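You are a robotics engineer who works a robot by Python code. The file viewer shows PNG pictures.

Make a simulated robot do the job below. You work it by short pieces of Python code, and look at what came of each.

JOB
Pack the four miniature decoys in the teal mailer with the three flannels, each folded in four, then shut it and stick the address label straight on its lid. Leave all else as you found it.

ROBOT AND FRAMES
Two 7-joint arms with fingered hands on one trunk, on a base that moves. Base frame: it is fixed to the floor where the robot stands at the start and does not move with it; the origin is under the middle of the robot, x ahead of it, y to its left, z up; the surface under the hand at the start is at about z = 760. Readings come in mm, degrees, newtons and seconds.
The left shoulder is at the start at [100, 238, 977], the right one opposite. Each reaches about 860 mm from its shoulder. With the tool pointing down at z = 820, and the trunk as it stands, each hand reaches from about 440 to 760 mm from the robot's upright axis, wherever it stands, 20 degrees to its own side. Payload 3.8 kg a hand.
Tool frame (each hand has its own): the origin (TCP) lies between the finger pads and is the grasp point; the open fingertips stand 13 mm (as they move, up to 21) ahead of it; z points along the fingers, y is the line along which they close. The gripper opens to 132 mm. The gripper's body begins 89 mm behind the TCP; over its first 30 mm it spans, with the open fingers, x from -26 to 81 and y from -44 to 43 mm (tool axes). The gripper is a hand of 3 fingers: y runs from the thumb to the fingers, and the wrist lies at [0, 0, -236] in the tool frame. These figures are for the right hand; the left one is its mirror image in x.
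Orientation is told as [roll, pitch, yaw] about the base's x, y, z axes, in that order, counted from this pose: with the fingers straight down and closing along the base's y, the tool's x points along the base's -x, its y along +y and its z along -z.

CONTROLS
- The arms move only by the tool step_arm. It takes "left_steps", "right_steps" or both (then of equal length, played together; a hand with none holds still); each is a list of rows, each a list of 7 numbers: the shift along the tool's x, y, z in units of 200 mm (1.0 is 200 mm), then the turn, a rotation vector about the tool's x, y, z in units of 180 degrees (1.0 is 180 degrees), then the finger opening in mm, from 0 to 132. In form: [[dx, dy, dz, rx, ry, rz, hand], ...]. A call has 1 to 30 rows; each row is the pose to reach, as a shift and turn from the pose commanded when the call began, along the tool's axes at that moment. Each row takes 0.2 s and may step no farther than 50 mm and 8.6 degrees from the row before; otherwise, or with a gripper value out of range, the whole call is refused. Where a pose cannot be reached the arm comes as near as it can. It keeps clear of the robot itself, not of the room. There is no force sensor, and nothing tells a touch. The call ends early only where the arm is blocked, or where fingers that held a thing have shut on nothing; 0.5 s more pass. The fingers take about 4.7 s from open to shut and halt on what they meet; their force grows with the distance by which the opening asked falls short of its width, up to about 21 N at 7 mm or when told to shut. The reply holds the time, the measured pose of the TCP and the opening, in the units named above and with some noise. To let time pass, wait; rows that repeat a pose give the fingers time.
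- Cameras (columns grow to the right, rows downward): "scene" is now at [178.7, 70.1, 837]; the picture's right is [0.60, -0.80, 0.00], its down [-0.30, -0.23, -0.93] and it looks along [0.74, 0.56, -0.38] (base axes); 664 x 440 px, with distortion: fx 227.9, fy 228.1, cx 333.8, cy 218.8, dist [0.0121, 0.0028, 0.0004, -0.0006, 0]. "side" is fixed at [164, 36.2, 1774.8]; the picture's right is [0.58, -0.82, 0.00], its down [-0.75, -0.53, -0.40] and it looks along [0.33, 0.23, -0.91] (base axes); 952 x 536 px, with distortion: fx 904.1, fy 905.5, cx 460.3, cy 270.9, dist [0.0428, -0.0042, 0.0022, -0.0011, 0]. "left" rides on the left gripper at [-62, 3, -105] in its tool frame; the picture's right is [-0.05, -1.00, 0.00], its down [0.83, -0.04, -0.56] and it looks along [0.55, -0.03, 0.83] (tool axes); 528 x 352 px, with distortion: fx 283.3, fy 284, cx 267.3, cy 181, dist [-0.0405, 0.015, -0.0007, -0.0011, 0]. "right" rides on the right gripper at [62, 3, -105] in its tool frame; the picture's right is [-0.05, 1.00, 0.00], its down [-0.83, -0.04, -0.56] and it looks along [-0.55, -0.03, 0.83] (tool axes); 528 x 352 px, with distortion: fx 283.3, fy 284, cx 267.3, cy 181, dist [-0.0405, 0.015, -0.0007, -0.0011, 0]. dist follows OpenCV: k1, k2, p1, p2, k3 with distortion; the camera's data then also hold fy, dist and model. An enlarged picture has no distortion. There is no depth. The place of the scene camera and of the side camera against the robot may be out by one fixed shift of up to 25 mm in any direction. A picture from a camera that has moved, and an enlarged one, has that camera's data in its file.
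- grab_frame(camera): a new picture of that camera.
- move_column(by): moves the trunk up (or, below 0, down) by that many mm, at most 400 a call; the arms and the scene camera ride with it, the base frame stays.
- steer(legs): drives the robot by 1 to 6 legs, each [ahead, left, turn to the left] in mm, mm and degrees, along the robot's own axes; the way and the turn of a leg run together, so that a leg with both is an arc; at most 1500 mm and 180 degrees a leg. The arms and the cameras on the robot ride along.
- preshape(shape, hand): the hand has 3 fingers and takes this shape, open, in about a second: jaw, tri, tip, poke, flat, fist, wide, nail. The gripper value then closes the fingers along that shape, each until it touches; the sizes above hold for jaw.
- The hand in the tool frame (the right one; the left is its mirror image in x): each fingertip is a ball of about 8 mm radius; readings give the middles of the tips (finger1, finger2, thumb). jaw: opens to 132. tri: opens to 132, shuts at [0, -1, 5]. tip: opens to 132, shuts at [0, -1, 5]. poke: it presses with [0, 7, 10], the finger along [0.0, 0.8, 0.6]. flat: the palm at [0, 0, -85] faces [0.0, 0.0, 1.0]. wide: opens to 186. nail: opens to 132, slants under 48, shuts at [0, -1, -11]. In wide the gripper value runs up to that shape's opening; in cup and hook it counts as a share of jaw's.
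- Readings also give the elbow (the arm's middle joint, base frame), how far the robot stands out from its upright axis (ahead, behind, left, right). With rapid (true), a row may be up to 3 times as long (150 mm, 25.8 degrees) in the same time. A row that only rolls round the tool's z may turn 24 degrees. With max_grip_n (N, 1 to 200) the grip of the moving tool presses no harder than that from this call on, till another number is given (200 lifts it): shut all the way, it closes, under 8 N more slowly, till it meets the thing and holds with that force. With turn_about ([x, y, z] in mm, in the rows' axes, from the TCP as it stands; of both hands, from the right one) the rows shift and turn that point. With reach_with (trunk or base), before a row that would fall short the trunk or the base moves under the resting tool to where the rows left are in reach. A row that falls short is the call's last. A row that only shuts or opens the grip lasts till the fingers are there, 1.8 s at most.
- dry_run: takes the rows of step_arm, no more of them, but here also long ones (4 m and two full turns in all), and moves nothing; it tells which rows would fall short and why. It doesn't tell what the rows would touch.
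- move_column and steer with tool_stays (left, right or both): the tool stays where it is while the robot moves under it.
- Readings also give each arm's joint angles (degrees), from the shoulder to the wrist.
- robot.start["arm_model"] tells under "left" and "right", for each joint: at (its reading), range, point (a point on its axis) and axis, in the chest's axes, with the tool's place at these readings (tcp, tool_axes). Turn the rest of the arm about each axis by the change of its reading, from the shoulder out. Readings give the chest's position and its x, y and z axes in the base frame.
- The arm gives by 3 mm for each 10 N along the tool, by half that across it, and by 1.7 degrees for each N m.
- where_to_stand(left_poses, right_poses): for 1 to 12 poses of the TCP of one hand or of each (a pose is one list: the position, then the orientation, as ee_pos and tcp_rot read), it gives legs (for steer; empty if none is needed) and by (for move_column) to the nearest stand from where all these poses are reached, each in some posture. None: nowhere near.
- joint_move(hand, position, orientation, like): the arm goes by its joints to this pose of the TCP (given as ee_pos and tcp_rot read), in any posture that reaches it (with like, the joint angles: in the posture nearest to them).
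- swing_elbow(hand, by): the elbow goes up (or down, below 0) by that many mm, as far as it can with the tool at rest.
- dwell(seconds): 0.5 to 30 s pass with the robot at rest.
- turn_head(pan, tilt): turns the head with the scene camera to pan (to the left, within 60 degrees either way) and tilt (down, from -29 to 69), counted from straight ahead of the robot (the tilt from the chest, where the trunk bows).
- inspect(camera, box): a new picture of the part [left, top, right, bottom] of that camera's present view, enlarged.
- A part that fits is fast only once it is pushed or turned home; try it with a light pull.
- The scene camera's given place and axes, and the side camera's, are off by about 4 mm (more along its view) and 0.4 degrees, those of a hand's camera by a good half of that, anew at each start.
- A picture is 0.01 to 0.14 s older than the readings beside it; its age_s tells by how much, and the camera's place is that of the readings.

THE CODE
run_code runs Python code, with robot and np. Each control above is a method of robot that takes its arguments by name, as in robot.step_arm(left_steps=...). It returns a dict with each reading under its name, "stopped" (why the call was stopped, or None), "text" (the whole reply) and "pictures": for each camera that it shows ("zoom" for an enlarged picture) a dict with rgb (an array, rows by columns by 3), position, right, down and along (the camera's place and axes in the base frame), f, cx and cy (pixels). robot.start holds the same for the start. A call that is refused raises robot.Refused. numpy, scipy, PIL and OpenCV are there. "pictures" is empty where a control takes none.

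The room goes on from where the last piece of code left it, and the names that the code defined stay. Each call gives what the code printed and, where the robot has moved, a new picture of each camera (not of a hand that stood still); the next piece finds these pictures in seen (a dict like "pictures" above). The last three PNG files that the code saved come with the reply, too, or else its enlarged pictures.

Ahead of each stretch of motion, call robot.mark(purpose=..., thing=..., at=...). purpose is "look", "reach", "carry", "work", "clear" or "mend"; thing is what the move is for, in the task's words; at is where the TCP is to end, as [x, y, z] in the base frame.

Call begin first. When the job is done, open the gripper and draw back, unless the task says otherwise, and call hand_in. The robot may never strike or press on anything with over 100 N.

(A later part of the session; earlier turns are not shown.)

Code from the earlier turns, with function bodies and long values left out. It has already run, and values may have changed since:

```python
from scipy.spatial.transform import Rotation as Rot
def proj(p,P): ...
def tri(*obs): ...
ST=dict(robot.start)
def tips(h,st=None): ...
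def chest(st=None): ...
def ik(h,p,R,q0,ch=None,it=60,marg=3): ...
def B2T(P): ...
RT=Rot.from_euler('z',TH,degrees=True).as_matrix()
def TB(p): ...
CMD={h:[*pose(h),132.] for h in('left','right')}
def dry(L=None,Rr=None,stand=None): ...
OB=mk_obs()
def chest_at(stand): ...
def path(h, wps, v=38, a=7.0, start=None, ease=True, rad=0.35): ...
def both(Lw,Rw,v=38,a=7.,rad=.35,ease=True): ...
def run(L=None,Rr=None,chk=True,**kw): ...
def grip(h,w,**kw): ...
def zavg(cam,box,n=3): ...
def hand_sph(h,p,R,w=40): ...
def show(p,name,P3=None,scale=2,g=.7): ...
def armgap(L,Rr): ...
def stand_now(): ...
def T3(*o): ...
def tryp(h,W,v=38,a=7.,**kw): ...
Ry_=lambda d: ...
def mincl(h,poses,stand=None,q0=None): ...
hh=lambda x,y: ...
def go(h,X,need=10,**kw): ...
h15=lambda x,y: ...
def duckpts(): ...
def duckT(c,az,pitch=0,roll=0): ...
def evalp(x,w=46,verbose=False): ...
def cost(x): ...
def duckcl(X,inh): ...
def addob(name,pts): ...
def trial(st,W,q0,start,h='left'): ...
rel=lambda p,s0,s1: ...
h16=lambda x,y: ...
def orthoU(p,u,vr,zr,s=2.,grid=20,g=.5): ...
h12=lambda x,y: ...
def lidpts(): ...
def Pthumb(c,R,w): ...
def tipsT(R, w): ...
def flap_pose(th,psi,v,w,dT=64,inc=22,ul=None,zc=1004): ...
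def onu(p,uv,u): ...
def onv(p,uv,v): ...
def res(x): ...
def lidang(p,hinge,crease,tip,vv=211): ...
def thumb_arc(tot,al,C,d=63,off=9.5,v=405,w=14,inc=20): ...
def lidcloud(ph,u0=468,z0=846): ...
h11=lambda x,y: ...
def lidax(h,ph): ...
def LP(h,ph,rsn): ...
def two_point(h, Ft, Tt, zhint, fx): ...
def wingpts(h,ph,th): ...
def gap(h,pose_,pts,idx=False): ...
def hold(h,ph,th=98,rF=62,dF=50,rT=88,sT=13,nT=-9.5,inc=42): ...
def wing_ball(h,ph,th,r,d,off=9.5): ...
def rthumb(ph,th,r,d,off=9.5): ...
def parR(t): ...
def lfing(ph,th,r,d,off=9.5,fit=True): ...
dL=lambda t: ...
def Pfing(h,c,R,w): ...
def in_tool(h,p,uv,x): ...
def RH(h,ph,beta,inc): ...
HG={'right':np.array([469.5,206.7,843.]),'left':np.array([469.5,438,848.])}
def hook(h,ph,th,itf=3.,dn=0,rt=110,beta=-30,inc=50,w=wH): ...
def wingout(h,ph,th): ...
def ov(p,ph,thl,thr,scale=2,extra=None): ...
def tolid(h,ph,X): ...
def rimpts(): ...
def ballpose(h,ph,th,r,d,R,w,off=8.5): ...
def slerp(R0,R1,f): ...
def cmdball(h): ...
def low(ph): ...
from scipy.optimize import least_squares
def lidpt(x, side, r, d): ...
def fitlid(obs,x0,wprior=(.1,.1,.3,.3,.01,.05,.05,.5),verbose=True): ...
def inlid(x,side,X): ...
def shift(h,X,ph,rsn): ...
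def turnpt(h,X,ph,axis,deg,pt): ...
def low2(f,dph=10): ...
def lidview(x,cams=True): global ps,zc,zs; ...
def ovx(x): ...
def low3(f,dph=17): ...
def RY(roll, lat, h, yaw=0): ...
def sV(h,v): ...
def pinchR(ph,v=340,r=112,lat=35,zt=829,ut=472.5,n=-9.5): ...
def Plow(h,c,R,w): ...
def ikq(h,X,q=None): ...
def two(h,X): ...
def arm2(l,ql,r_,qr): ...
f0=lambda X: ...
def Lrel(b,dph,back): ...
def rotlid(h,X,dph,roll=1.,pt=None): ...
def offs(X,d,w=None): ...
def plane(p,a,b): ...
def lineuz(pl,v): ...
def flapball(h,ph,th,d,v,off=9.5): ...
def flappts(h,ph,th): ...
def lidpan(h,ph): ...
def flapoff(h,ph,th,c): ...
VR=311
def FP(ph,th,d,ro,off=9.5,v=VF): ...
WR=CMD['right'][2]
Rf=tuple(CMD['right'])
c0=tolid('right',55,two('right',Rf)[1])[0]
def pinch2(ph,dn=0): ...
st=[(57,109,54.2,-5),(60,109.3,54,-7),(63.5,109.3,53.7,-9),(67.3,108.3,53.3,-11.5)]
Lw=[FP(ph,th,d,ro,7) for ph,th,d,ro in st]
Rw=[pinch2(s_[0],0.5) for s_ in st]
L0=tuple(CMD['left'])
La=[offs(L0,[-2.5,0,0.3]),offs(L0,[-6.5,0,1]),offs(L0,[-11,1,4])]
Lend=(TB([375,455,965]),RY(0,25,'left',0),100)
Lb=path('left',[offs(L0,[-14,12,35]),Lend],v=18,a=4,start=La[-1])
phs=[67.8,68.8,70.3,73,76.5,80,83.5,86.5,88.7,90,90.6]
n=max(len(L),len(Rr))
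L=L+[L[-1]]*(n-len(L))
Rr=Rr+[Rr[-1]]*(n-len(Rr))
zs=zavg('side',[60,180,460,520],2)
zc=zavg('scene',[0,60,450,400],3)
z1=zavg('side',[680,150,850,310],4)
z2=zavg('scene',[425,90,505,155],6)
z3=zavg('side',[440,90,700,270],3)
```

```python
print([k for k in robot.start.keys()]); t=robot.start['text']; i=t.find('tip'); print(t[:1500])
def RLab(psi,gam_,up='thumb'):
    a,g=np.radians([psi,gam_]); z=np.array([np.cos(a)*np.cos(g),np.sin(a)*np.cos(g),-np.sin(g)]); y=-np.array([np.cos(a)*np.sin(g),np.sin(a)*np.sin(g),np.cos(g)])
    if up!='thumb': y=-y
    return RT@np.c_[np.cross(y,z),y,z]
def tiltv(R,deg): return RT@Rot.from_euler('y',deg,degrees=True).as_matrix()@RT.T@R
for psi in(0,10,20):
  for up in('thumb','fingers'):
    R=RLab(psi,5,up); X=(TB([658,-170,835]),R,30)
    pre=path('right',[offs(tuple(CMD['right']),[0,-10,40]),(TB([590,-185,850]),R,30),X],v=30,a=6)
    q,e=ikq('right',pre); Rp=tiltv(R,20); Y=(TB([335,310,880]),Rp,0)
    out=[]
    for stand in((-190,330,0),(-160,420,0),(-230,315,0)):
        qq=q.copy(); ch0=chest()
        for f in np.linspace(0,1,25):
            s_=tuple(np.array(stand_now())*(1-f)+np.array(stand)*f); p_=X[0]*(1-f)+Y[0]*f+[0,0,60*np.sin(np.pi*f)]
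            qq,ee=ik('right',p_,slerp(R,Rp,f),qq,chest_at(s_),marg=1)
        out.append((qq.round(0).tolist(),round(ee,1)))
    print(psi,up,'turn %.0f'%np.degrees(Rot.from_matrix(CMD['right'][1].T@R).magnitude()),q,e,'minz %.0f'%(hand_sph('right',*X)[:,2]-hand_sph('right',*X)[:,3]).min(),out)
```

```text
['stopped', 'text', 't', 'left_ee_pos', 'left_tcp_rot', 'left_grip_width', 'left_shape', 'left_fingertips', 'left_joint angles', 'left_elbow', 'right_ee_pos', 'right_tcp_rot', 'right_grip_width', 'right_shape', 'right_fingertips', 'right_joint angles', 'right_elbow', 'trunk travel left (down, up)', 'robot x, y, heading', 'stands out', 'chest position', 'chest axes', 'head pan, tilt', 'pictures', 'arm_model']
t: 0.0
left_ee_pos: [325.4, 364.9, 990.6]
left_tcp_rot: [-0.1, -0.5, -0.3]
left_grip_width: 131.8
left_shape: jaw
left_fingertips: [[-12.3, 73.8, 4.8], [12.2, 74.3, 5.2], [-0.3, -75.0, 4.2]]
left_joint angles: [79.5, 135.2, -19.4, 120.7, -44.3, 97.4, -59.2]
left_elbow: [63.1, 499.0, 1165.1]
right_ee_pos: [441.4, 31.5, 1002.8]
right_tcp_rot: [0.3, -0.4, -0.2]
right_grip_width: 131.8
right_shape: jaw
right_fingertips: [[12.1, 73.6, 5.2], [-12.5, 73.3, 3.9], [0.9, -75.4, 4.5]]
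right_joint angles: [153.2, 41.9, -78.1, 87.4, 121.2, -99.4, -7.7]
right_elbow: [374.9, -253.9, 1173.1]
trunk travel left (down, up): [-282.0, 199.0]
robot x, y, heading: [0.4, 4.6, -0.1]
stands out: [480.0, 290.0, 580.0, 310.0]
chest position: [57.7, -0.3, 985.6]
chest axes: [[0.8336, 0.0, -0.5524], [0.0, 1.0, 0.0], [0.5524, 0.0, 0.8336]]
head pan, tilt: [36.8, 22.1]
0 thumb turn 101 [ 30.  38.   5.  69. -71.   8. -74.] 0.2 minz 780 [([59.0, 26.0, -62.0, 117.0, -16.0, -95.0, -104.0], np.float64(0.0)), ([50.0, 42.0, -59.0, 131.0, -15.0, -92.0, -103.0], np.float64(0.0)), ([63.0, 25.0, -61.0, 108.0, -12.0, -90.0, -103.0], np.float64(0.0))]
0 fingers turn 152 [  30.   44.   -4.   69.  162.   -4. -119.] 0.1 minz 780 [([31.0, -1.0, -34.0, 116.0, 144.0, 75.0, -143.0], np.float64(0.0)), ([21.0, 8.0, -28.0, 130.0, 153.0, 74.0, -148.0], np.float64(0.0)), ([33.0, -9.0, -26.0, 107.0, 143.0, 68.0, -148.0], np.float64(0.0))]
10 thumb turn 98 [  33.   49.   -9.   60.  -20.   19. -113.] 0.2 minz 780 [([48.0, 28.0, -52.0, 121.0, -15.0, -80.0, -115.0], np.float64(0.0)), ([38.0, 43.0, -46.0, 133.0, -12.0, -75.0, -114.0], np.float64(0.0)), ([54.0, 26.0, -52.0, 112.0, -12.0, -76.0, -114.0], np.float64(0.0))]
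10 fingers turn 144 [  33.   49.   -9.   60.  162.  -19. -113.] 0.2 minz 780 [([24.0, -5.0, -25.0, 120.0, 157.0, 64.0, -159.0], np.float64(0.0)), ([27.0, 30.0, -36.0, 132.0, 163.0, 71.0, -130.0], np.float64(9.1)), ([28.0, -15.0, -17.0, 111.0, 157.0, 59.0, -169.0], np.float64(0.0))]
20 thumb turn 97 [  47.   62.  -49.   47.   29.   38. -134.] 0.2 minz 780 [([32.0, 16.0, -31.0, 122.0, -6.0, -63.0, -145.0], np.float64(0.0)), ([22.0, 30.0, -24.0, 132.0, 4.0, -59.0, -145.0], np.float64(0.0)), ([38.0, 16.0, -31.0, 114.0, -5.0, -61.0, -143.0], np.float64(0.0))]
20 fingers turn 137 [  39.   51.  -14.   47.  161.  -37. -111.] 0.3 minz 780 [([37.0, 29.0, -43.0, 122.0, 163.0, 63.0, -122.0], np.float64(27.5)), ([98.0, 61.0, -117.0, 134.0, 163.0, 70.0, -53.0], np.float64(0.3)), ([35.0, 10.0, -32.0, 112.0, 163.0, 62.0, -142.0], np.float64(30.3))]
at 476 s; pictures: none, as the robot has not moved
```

```python
R0_=tuple(CMD['right'])
Rr=path('right',[offs(R0_,[1,0,10]),offs(R0_,[8,-22,42])],v=16,a=5)
robot.mark(purpose='clear',thing='lid of the teal mailer',at=Rr[-1][0].tolist())
r=run(None,Rr)
zs=zavg('side',[60,180,460,520],2); zc=zavg('scene',[0,60,450,400],3); show(zs,'b.png',None,1.5); show(zc,'c.png',None,2)
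```

```text
right ikerr 0.3 head 260 qend [  80.   57.  -65.  105.  107.  -58. -121.] {'hbox': (4, 0), 'hwhite': (24, 0), 'hblack': (33, 0)}
right at [421.2 287.7 888.2] err [-0.2  0.7 -0. ] ang 0.1 w 115.2 q [80, 57, -64, 105, 106, -59, -120] elb [ 297. -111. 1089.]
at 477 s; pictures: scene, right, side, b.png, c.png
```

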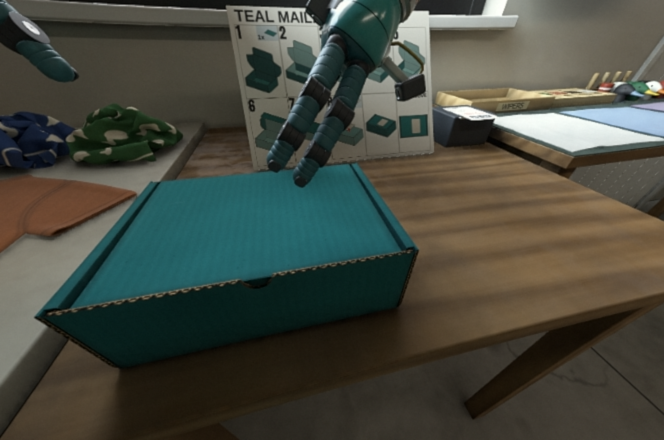

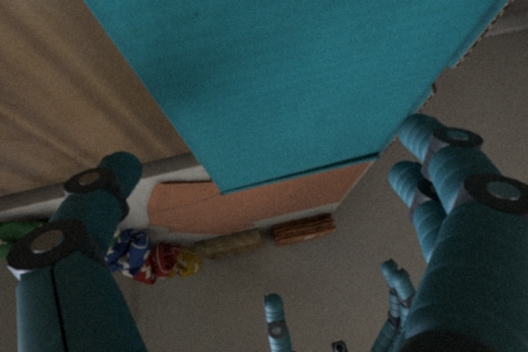

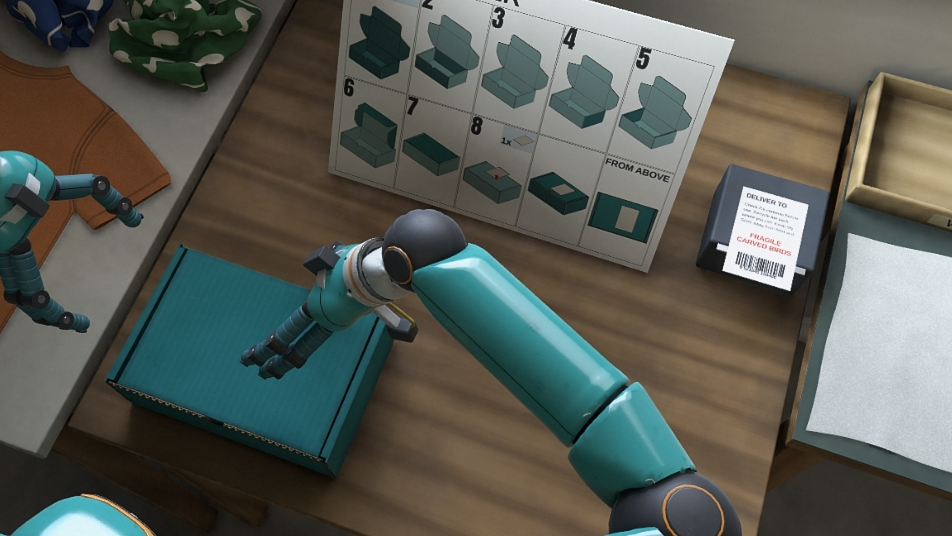

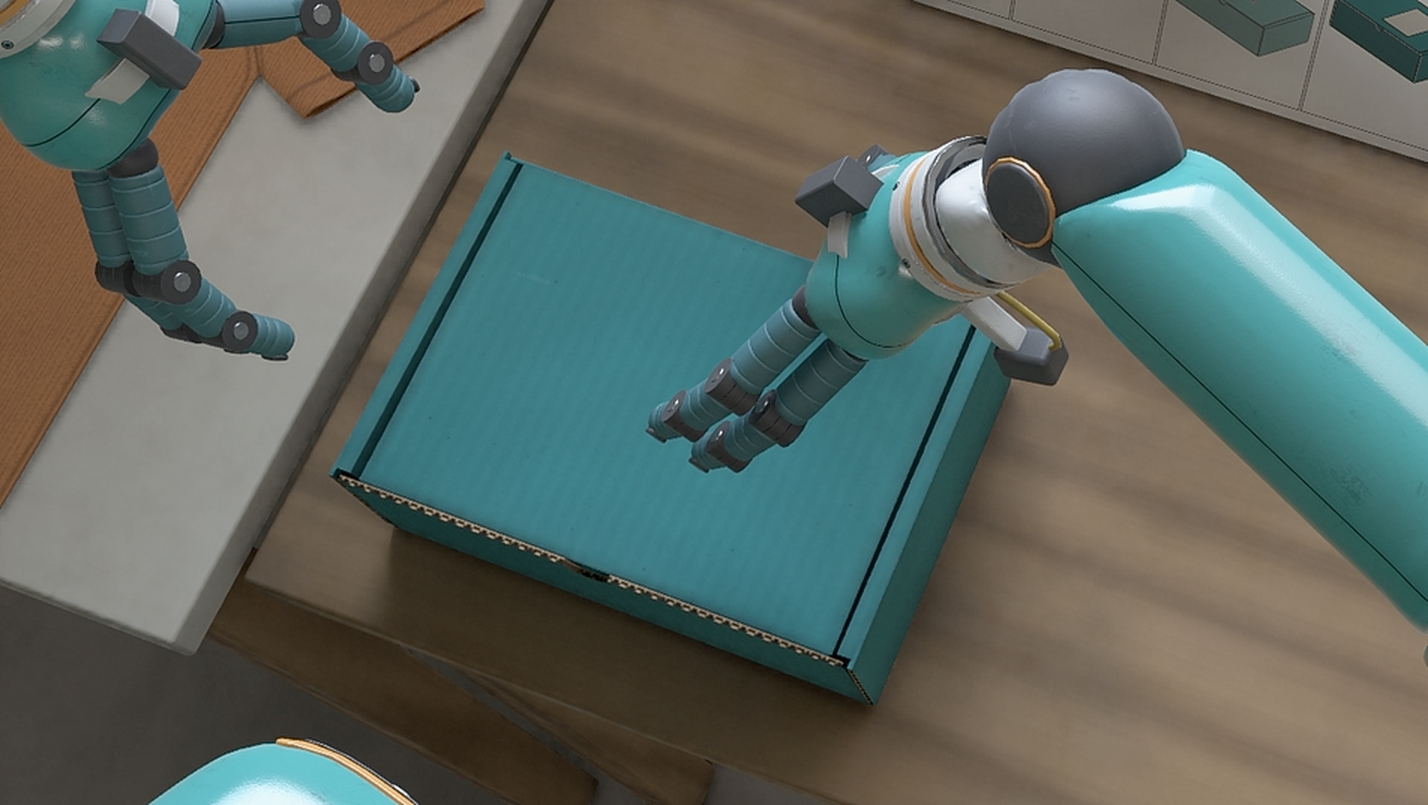

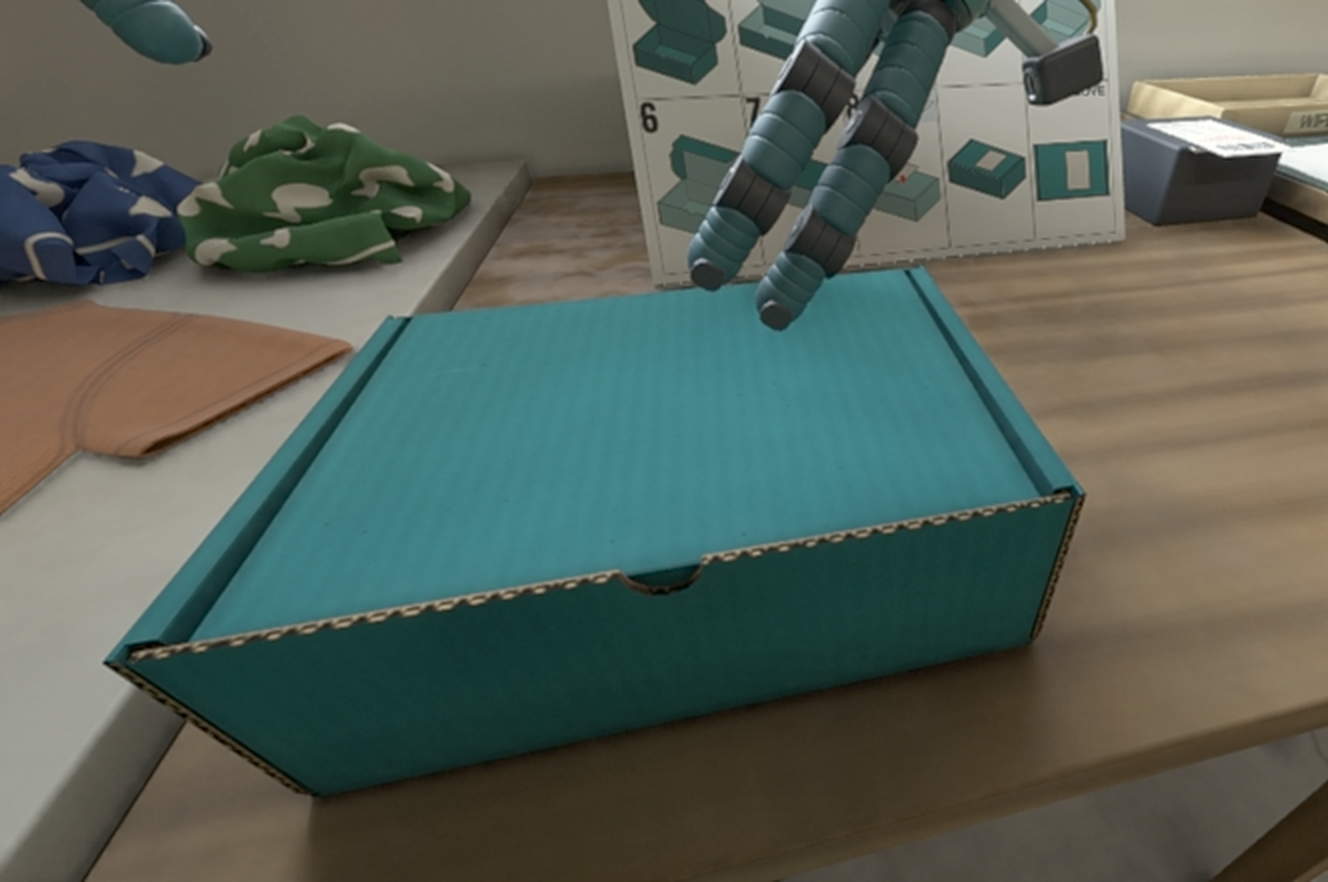

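```python
RLB=RLab(10,5); Rc0=CMD['right'][1]
Pre=(TB([622,-176,837.5]),RLB,26)
wps=[(TB([455,150,915]),slerp(Rc0,RLB,.3),26),(TB([535,-70,890]),slerp(Rc0,RLB,.72),26),(TB([585,-172,846]),slerp(Rc0,RLB,.97),26),Pre]
Rr=path('right',wps,v=38,a=7); print(len(Rr))
ws=[max(26,115-5.6*i) for i in range(len(Rr))]
print([round((hand_sph('right',x[0],x[1],w_)[:,2]-hand_sph('right',x[0],x[1],w_)[:,3]).min()) for x,w_ in zip(Rr,ws)])
print(mincl('right',[(x[0],x[1],w_) for x,w_ in zip(Rr,ws)]))
d=dry(None,Rr); print(d['text'][:400])
```

```text
16
[872, 879, 878, 877, 874, 868, 862, 856, 851, 846, 838, 826, 812, 794, 784, 782]
(array([  24.60316783,   50.67480761,   -5.30263314,   69.29785004,
        -18.96725024,   16.66401216, -111.75794683]), np.float64(0.2563153228688183), {'hbox': (34, 2), 'hprinter': (24, 15)}, array([ 105., -165.,  932.]))
every row is in reach
right fingertips at the last pose, as now bent (base frame): [[650.0, -20.0, 772.0], [640.0, 2.0, 772.0], [655.0, -5.0, 904.0]]
at 477 s; pictures: scene, side
```

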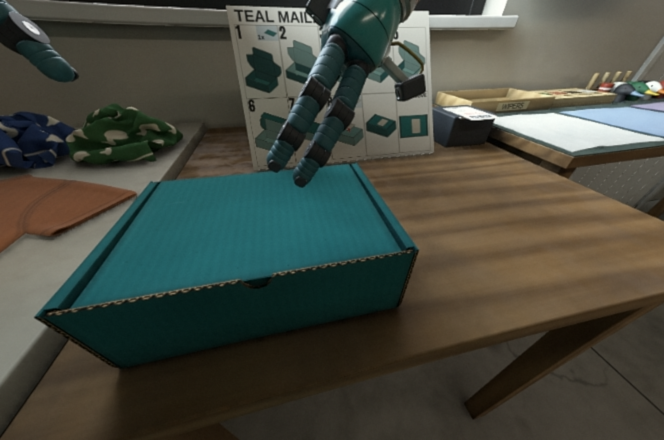

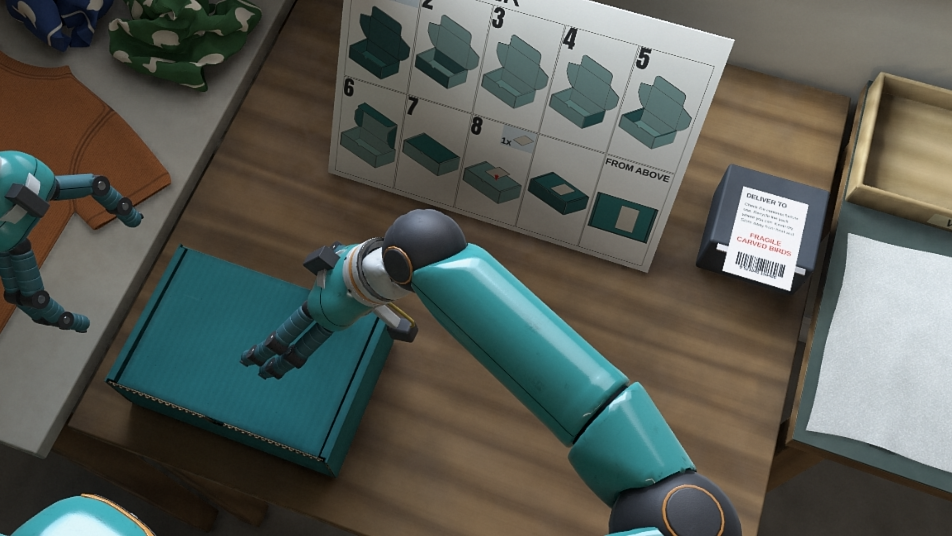

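```python
robot.mark(purpose='reach',thing='address label',at=Pre[0].tolist())
r=run(None,Rr,chk=False); print(ST['right_fingertips'])
zr=zavg('right',[60,20,460,290],4); zc=zavg('scene',[420,85,540,170],5); zs=zavg('side',[660,170,860,340],3)
LAB=np.array([[763.3,-128.5,835],[765.5,-204.5,835],[652,-207.3,835],[650.5,-131.7,835]])
show(zr,'a.png',LAB@RT.T,2.5); show(zc,'b.png',LAB@RT.T,1.5); show(zs,'c.png',np.vstack([LAB@RT.T,tips('right')]),1.5)
```

```text
right at [ 621.2 -175.4  837.8] err [-0.8  0.6  0.3] ang 0.3 w 25.0 q [24, 51, -5, 70, -18, 17, -113] elb [ 104. -167.  933.]
[[11.7, 21.5, 4.8], [-12.4, 21.2, 4.7], [-0.6, -21.6, 3.9]]
at 481 s; pictures: scene, right, side, a.png, b.png, c.png
```

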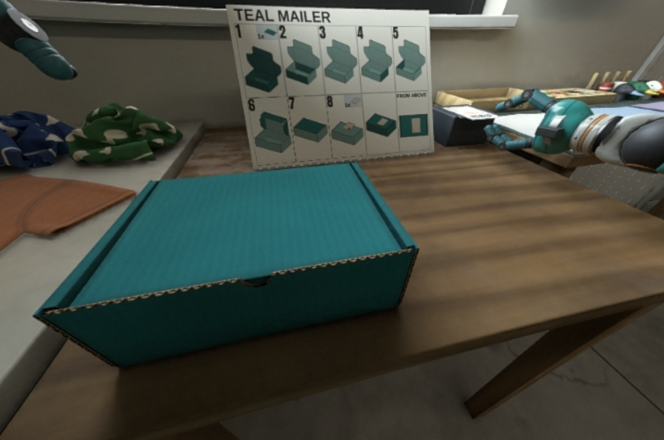

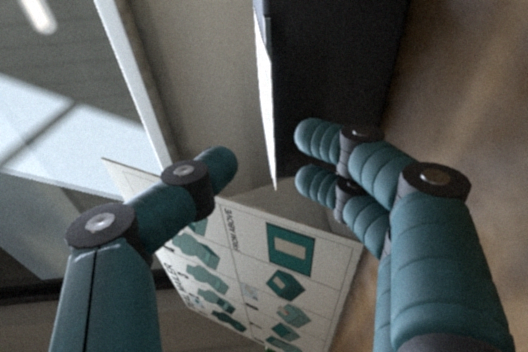

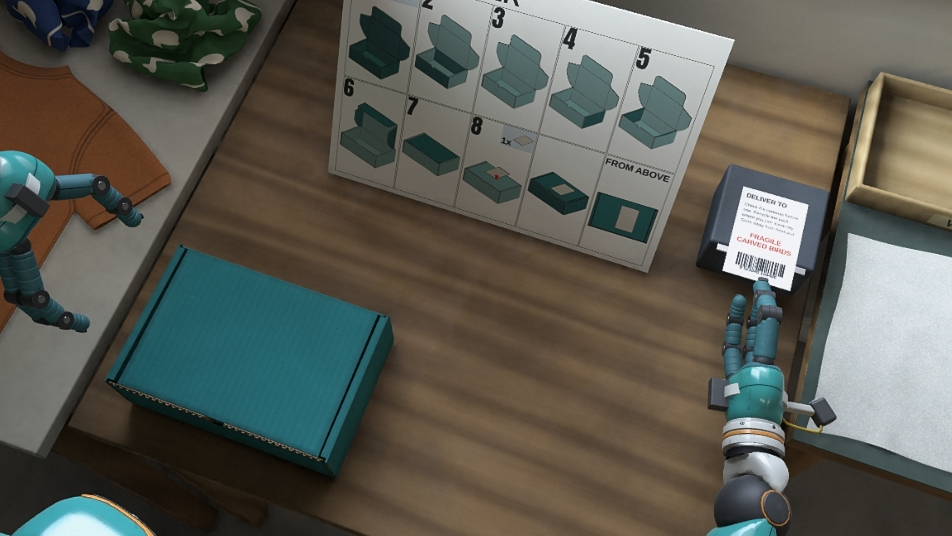

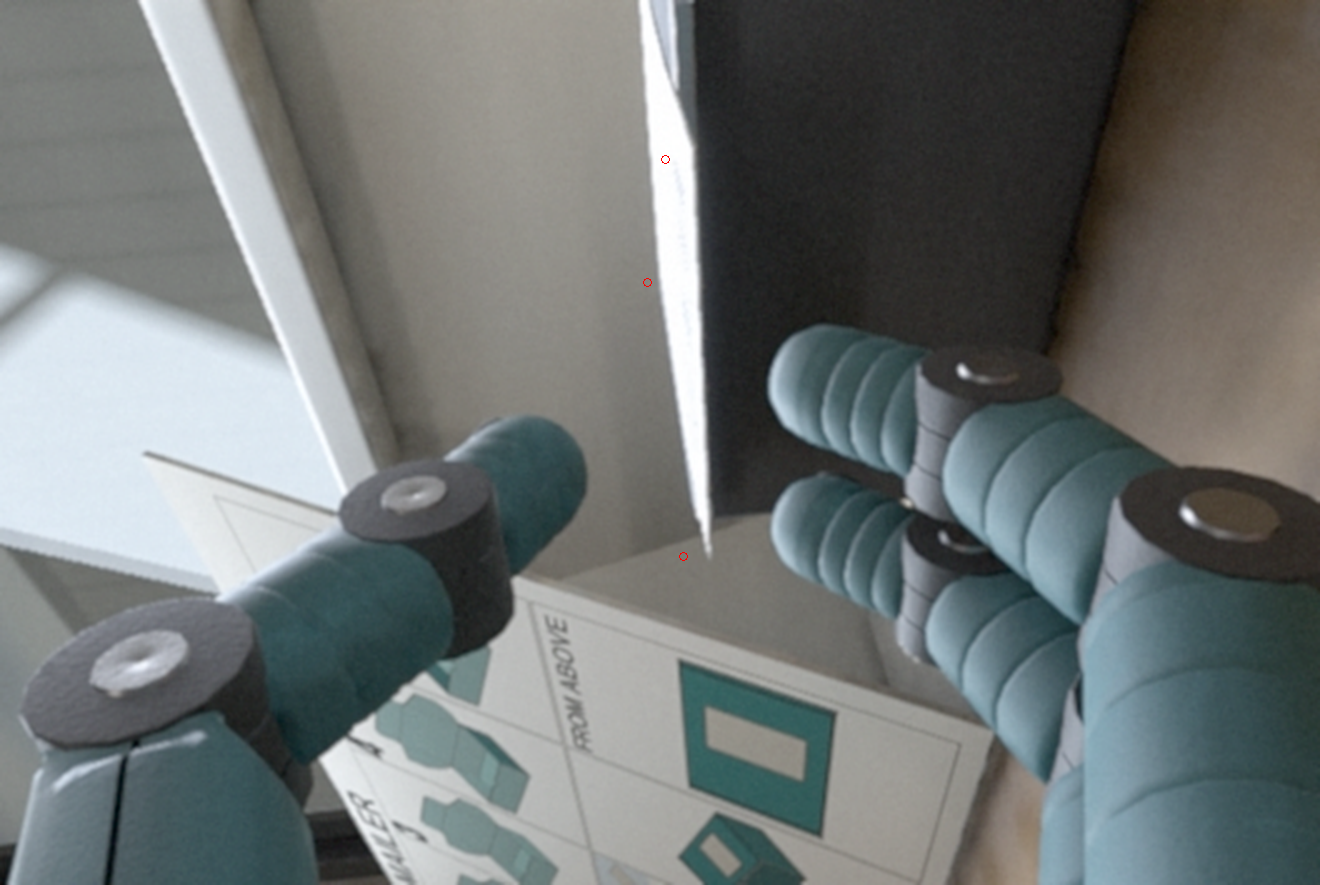

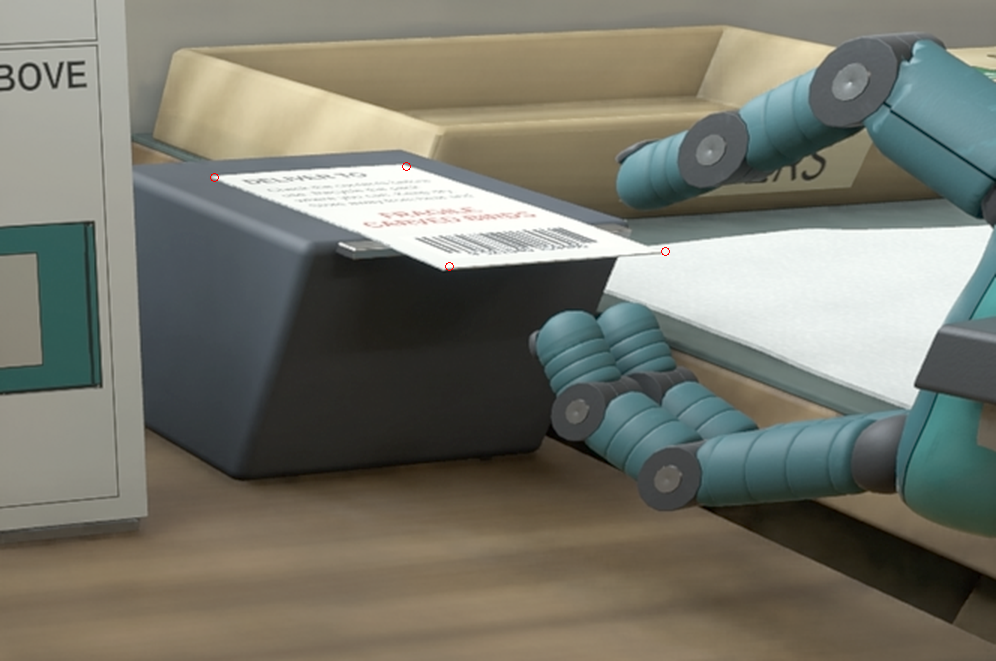

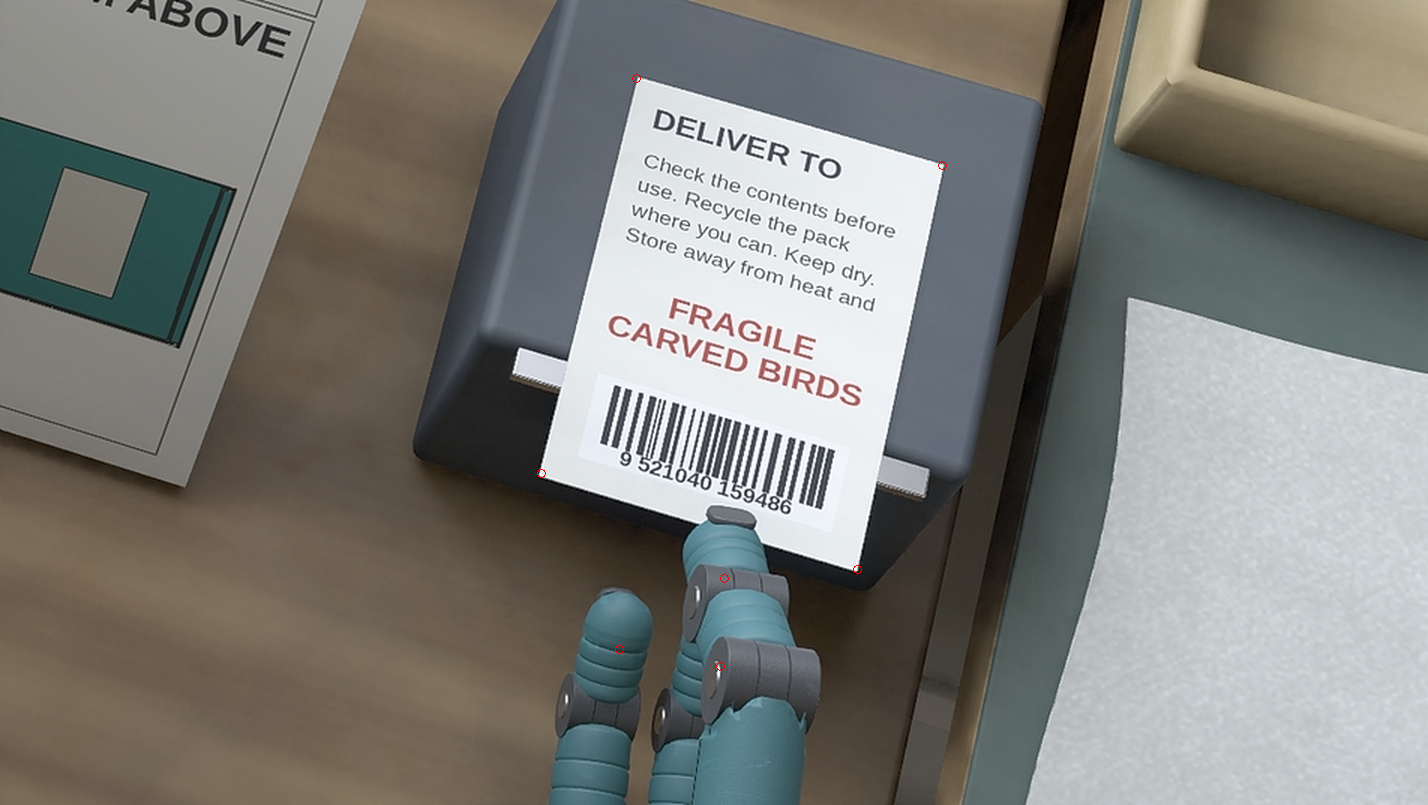

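```python
h25=lambda x,y:(x/2.5-.5,y/2.5-.5)
def res(t):
    return np.r_[(proj(zr,(LAB[[3,2]]+t)@RT.T)-np.array([h25(709,557),h25(693,143)])).ravel()]
s_=least_squares(res,[0,0,0]); print(s_.x.round(1),s_.fun.round(1),(proj(zr,(LAB+s_.x)@RT.T)+.5)*2.5)
# where the tips really are in the side / scene pictures, and in the hand camera
for nm,a,b in(('thumb',h15(724,548),h15(641,186)),('fingerL',h15(618,621),h15(567,336))):
    X,e=tri((zs,a),(zc,b)); print(nm,B2T(X).round(1),e)
print(np.round([B2T(t) for t in tips('right')],1)); print((proj(zr,tips('right'))+.5)*2.5)
for nm,a,b in(('NL',h15(541,475),h15(445,270)),('NR',h15(857,571),h15(664,254))):
    X,e=tri((zs,a),(zc,b)); print(nm,B2T(X).round(1),e)
X,e=tri((zs,h15(511,376)),(zc,h15(355,250))); print('bar front-left',B2T(X).round(1),e)
```

```text
[-4.2 -3.5 -3.8] [-1.5  0.   1.1 -0. ] [[660.913436   277.07703567]
 [643.72264613 -39.9229576 ]
 [695.63304176 142.93900435]
 [705.22704702 557.08740138]]
thumb [ 635.1 -172.1  858. ] [0.5, 0.5]
fingerL [ 627.5 -160.   820. ] [0.5, 0.5]
[[ 626.2 -186.4  816. ]
 [ 621.8 -162.7  816.3]
 [ 626.7 -173.8  859. ]]
[[830.71787769 384.76235202]
 [821.7338495  535.74685871]
 [519.65374243 481.51730571]]
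NL [ 651.1 -131.9  833.6] [0.4, 0.4]
NR [ 652.2 -207.7  834. ] [0.1, 0.1]
bar front-left [ 674.  -118.7  834. ] [0.6, 0.6]
at 481 s; pictures: none, as the robot has not moved
```

```python
G=(TB([652.5,-174,830.7]),RLB,26)
Rr=path('right',[(TB([636,-175,831.5]),RLB,26),G],v=10,a=4)
robot.mark(purpose='reach',thing='address label',at=G[0].tolist())
r=run(None,Rr)
grip('right',0,max_grip_n=12)
zr=zavg('right',[60,20,460,290],4); zc=zavg('scene',[420,85,540,170],5); zs=zavg('side',[660,170,860,340],3)
show(zr,'a.png',None,2.5); show(zc,'b.png',LAB@RT.T,1.5); show(zs,'c.png',LAB@RT.T,1.5)
```

```text
right ikerr 0.2 head 392 qend [  32.   49.   -8.   61.  -19.   19. -113.] {'hprinter': (9, 4)}
right at [ 652.5 -173.4  830.7] err [-0.   0.6  0. ] ang 0.2 w 25.0 q [32, 49, -8, 61, -19, 20, -113] elb [ 140. -151.  932.]
right grip 0.0 [[12.1, 6.7, 4.4], [-11.1, 7.6, 5.1], [0.0, -8.6, 3.4]] err [0.3 0.4 1. ] t 483.7 None
at 484 s; pictures: scene, right, side, a.png, b.png, c.png
```

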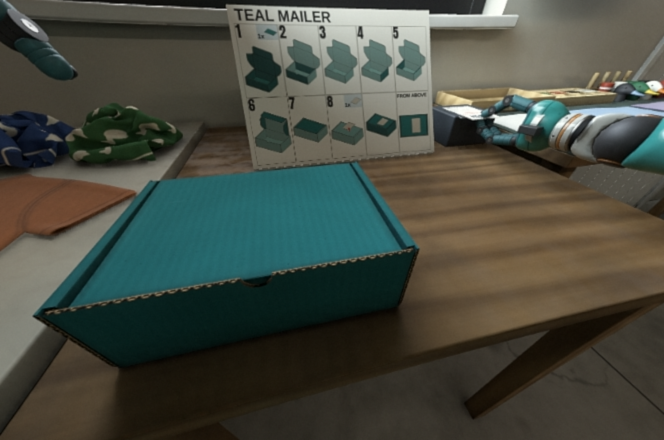

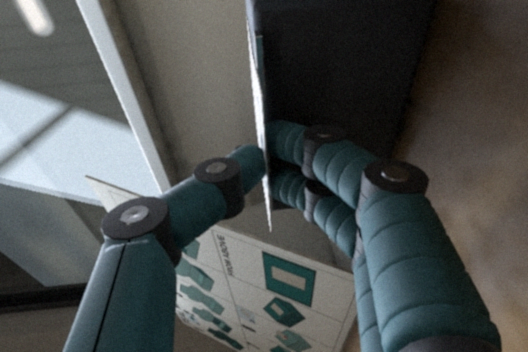

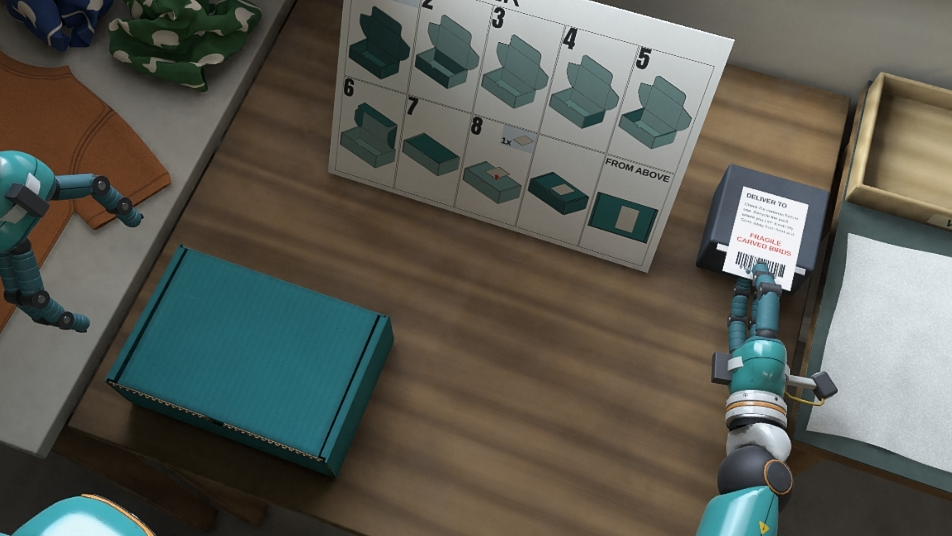

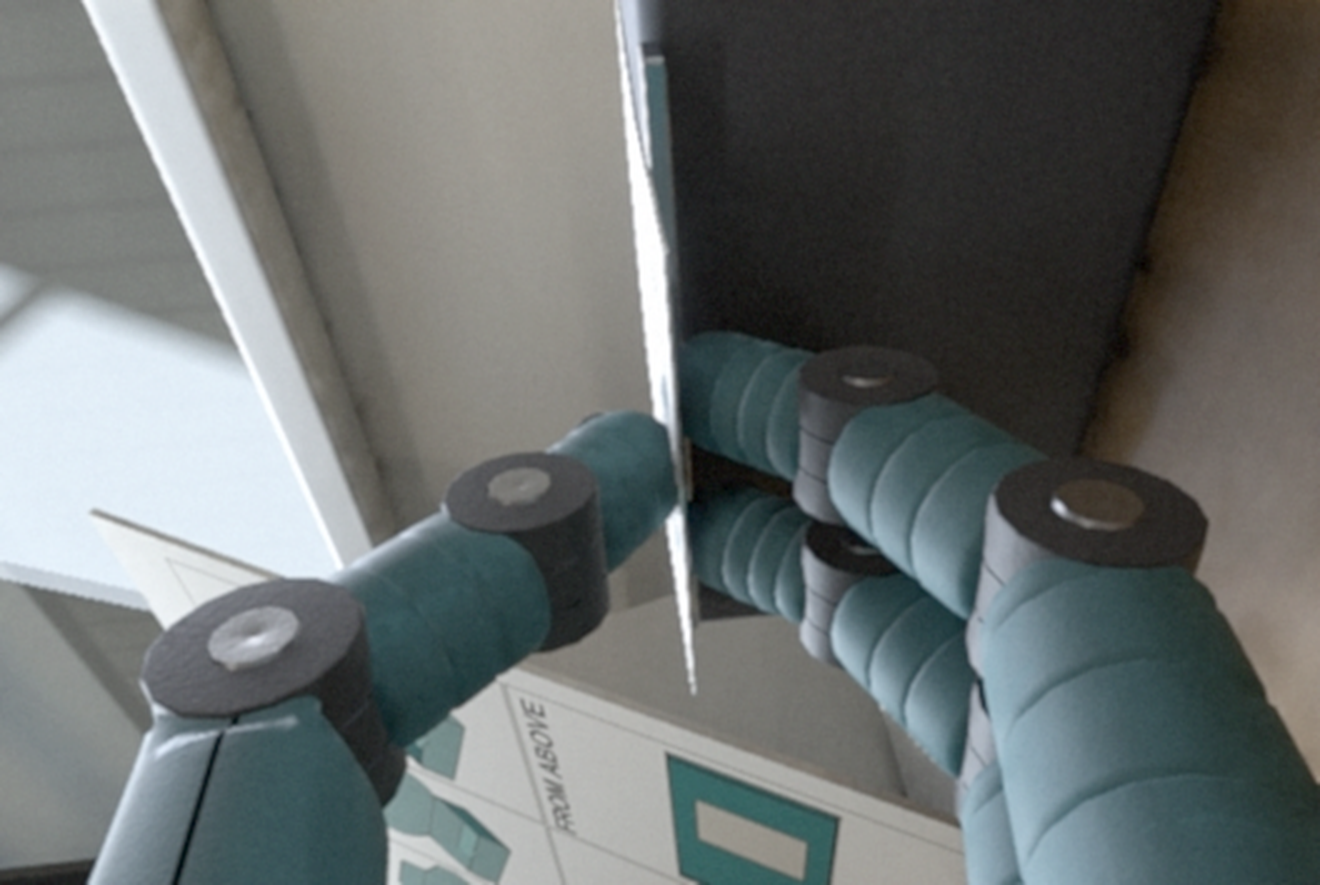

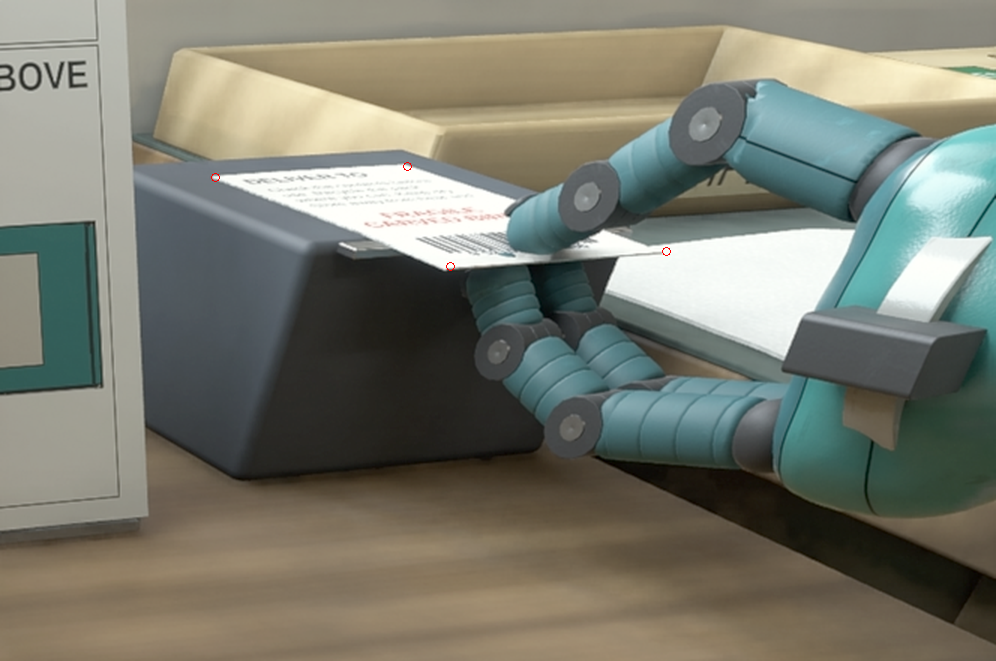

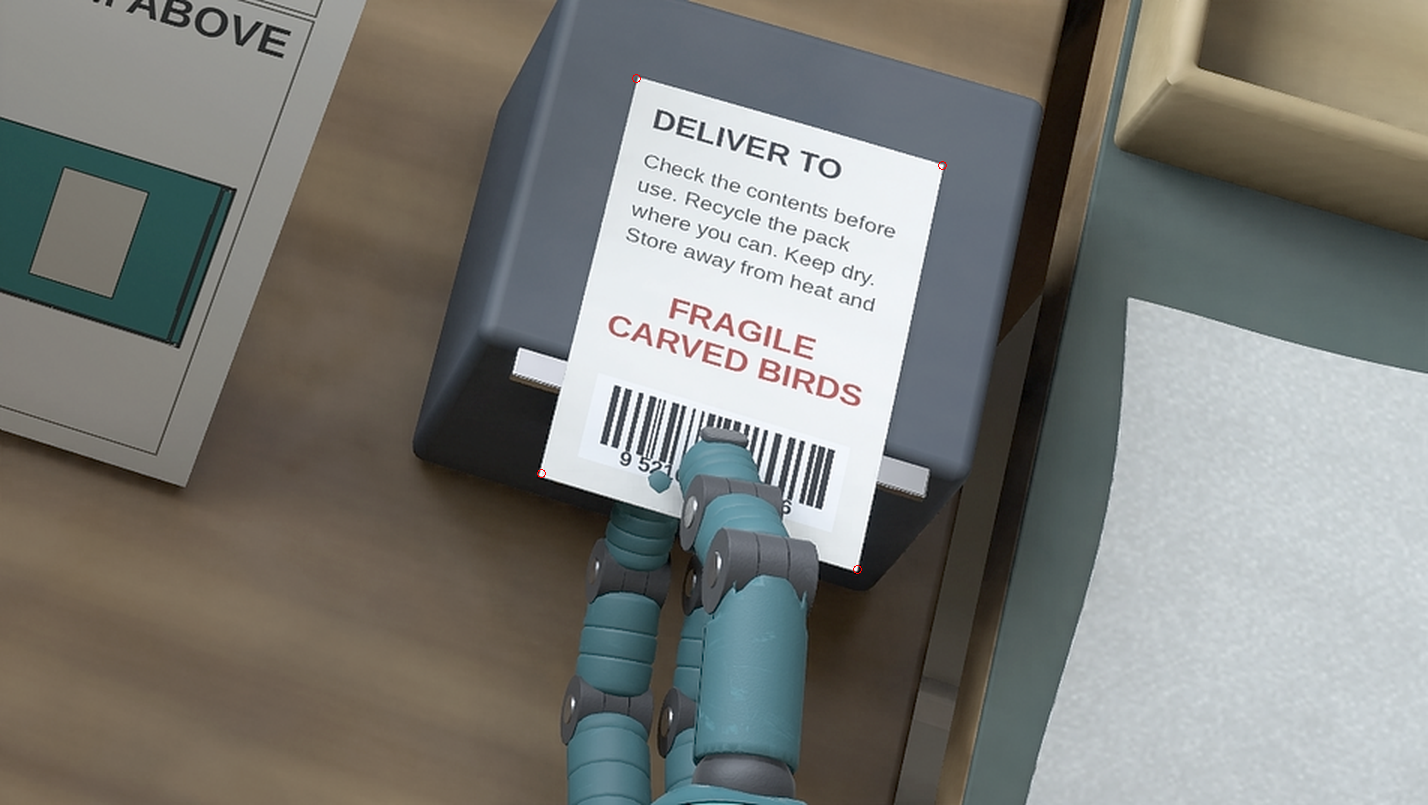

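```python
G=(G[0],G[1],0)
Rr=path('right',[offs(G,[-14,-0.3,5])],v=4,a=4)
robot.mark(purpose='carry',thing='address label',at=Rr[-1][0].tolist())
r=run(None,Rr); print(ST['right_fingertips'])
zr=zavg('right',[60,20,460,290],4); zc=zavg('scene',[420,85,540,170],5); zs=zavg('side',[660,170,860,340],3)
show(zr,'a.png',None,2.5); show(zc,'b.png',LAB@RT.T,1.5); show(zs,'c.png',LAB@RT.T,1.5)
```

```text
right ikerr 0.0 head 392 qend [  28.   50.   -7.   65.  -19.   17. -112.] {'hprinter': (-4, 0)}
right at [ 638.4 -173.6  835.9] err [-0.1  0.7  0.2] ang 0.2 w 0.0 q [28, 50, -7, 66, -19, 18, -112] elb [ 123. -159.  933.]
[[11.0, 4.4, 5.1], [-12.4, 5.1, 5.3], [-0.3, -7.5, 4.6]]
at 485 s; pictures: scene, right, side, a.png, b.png, c.png
```

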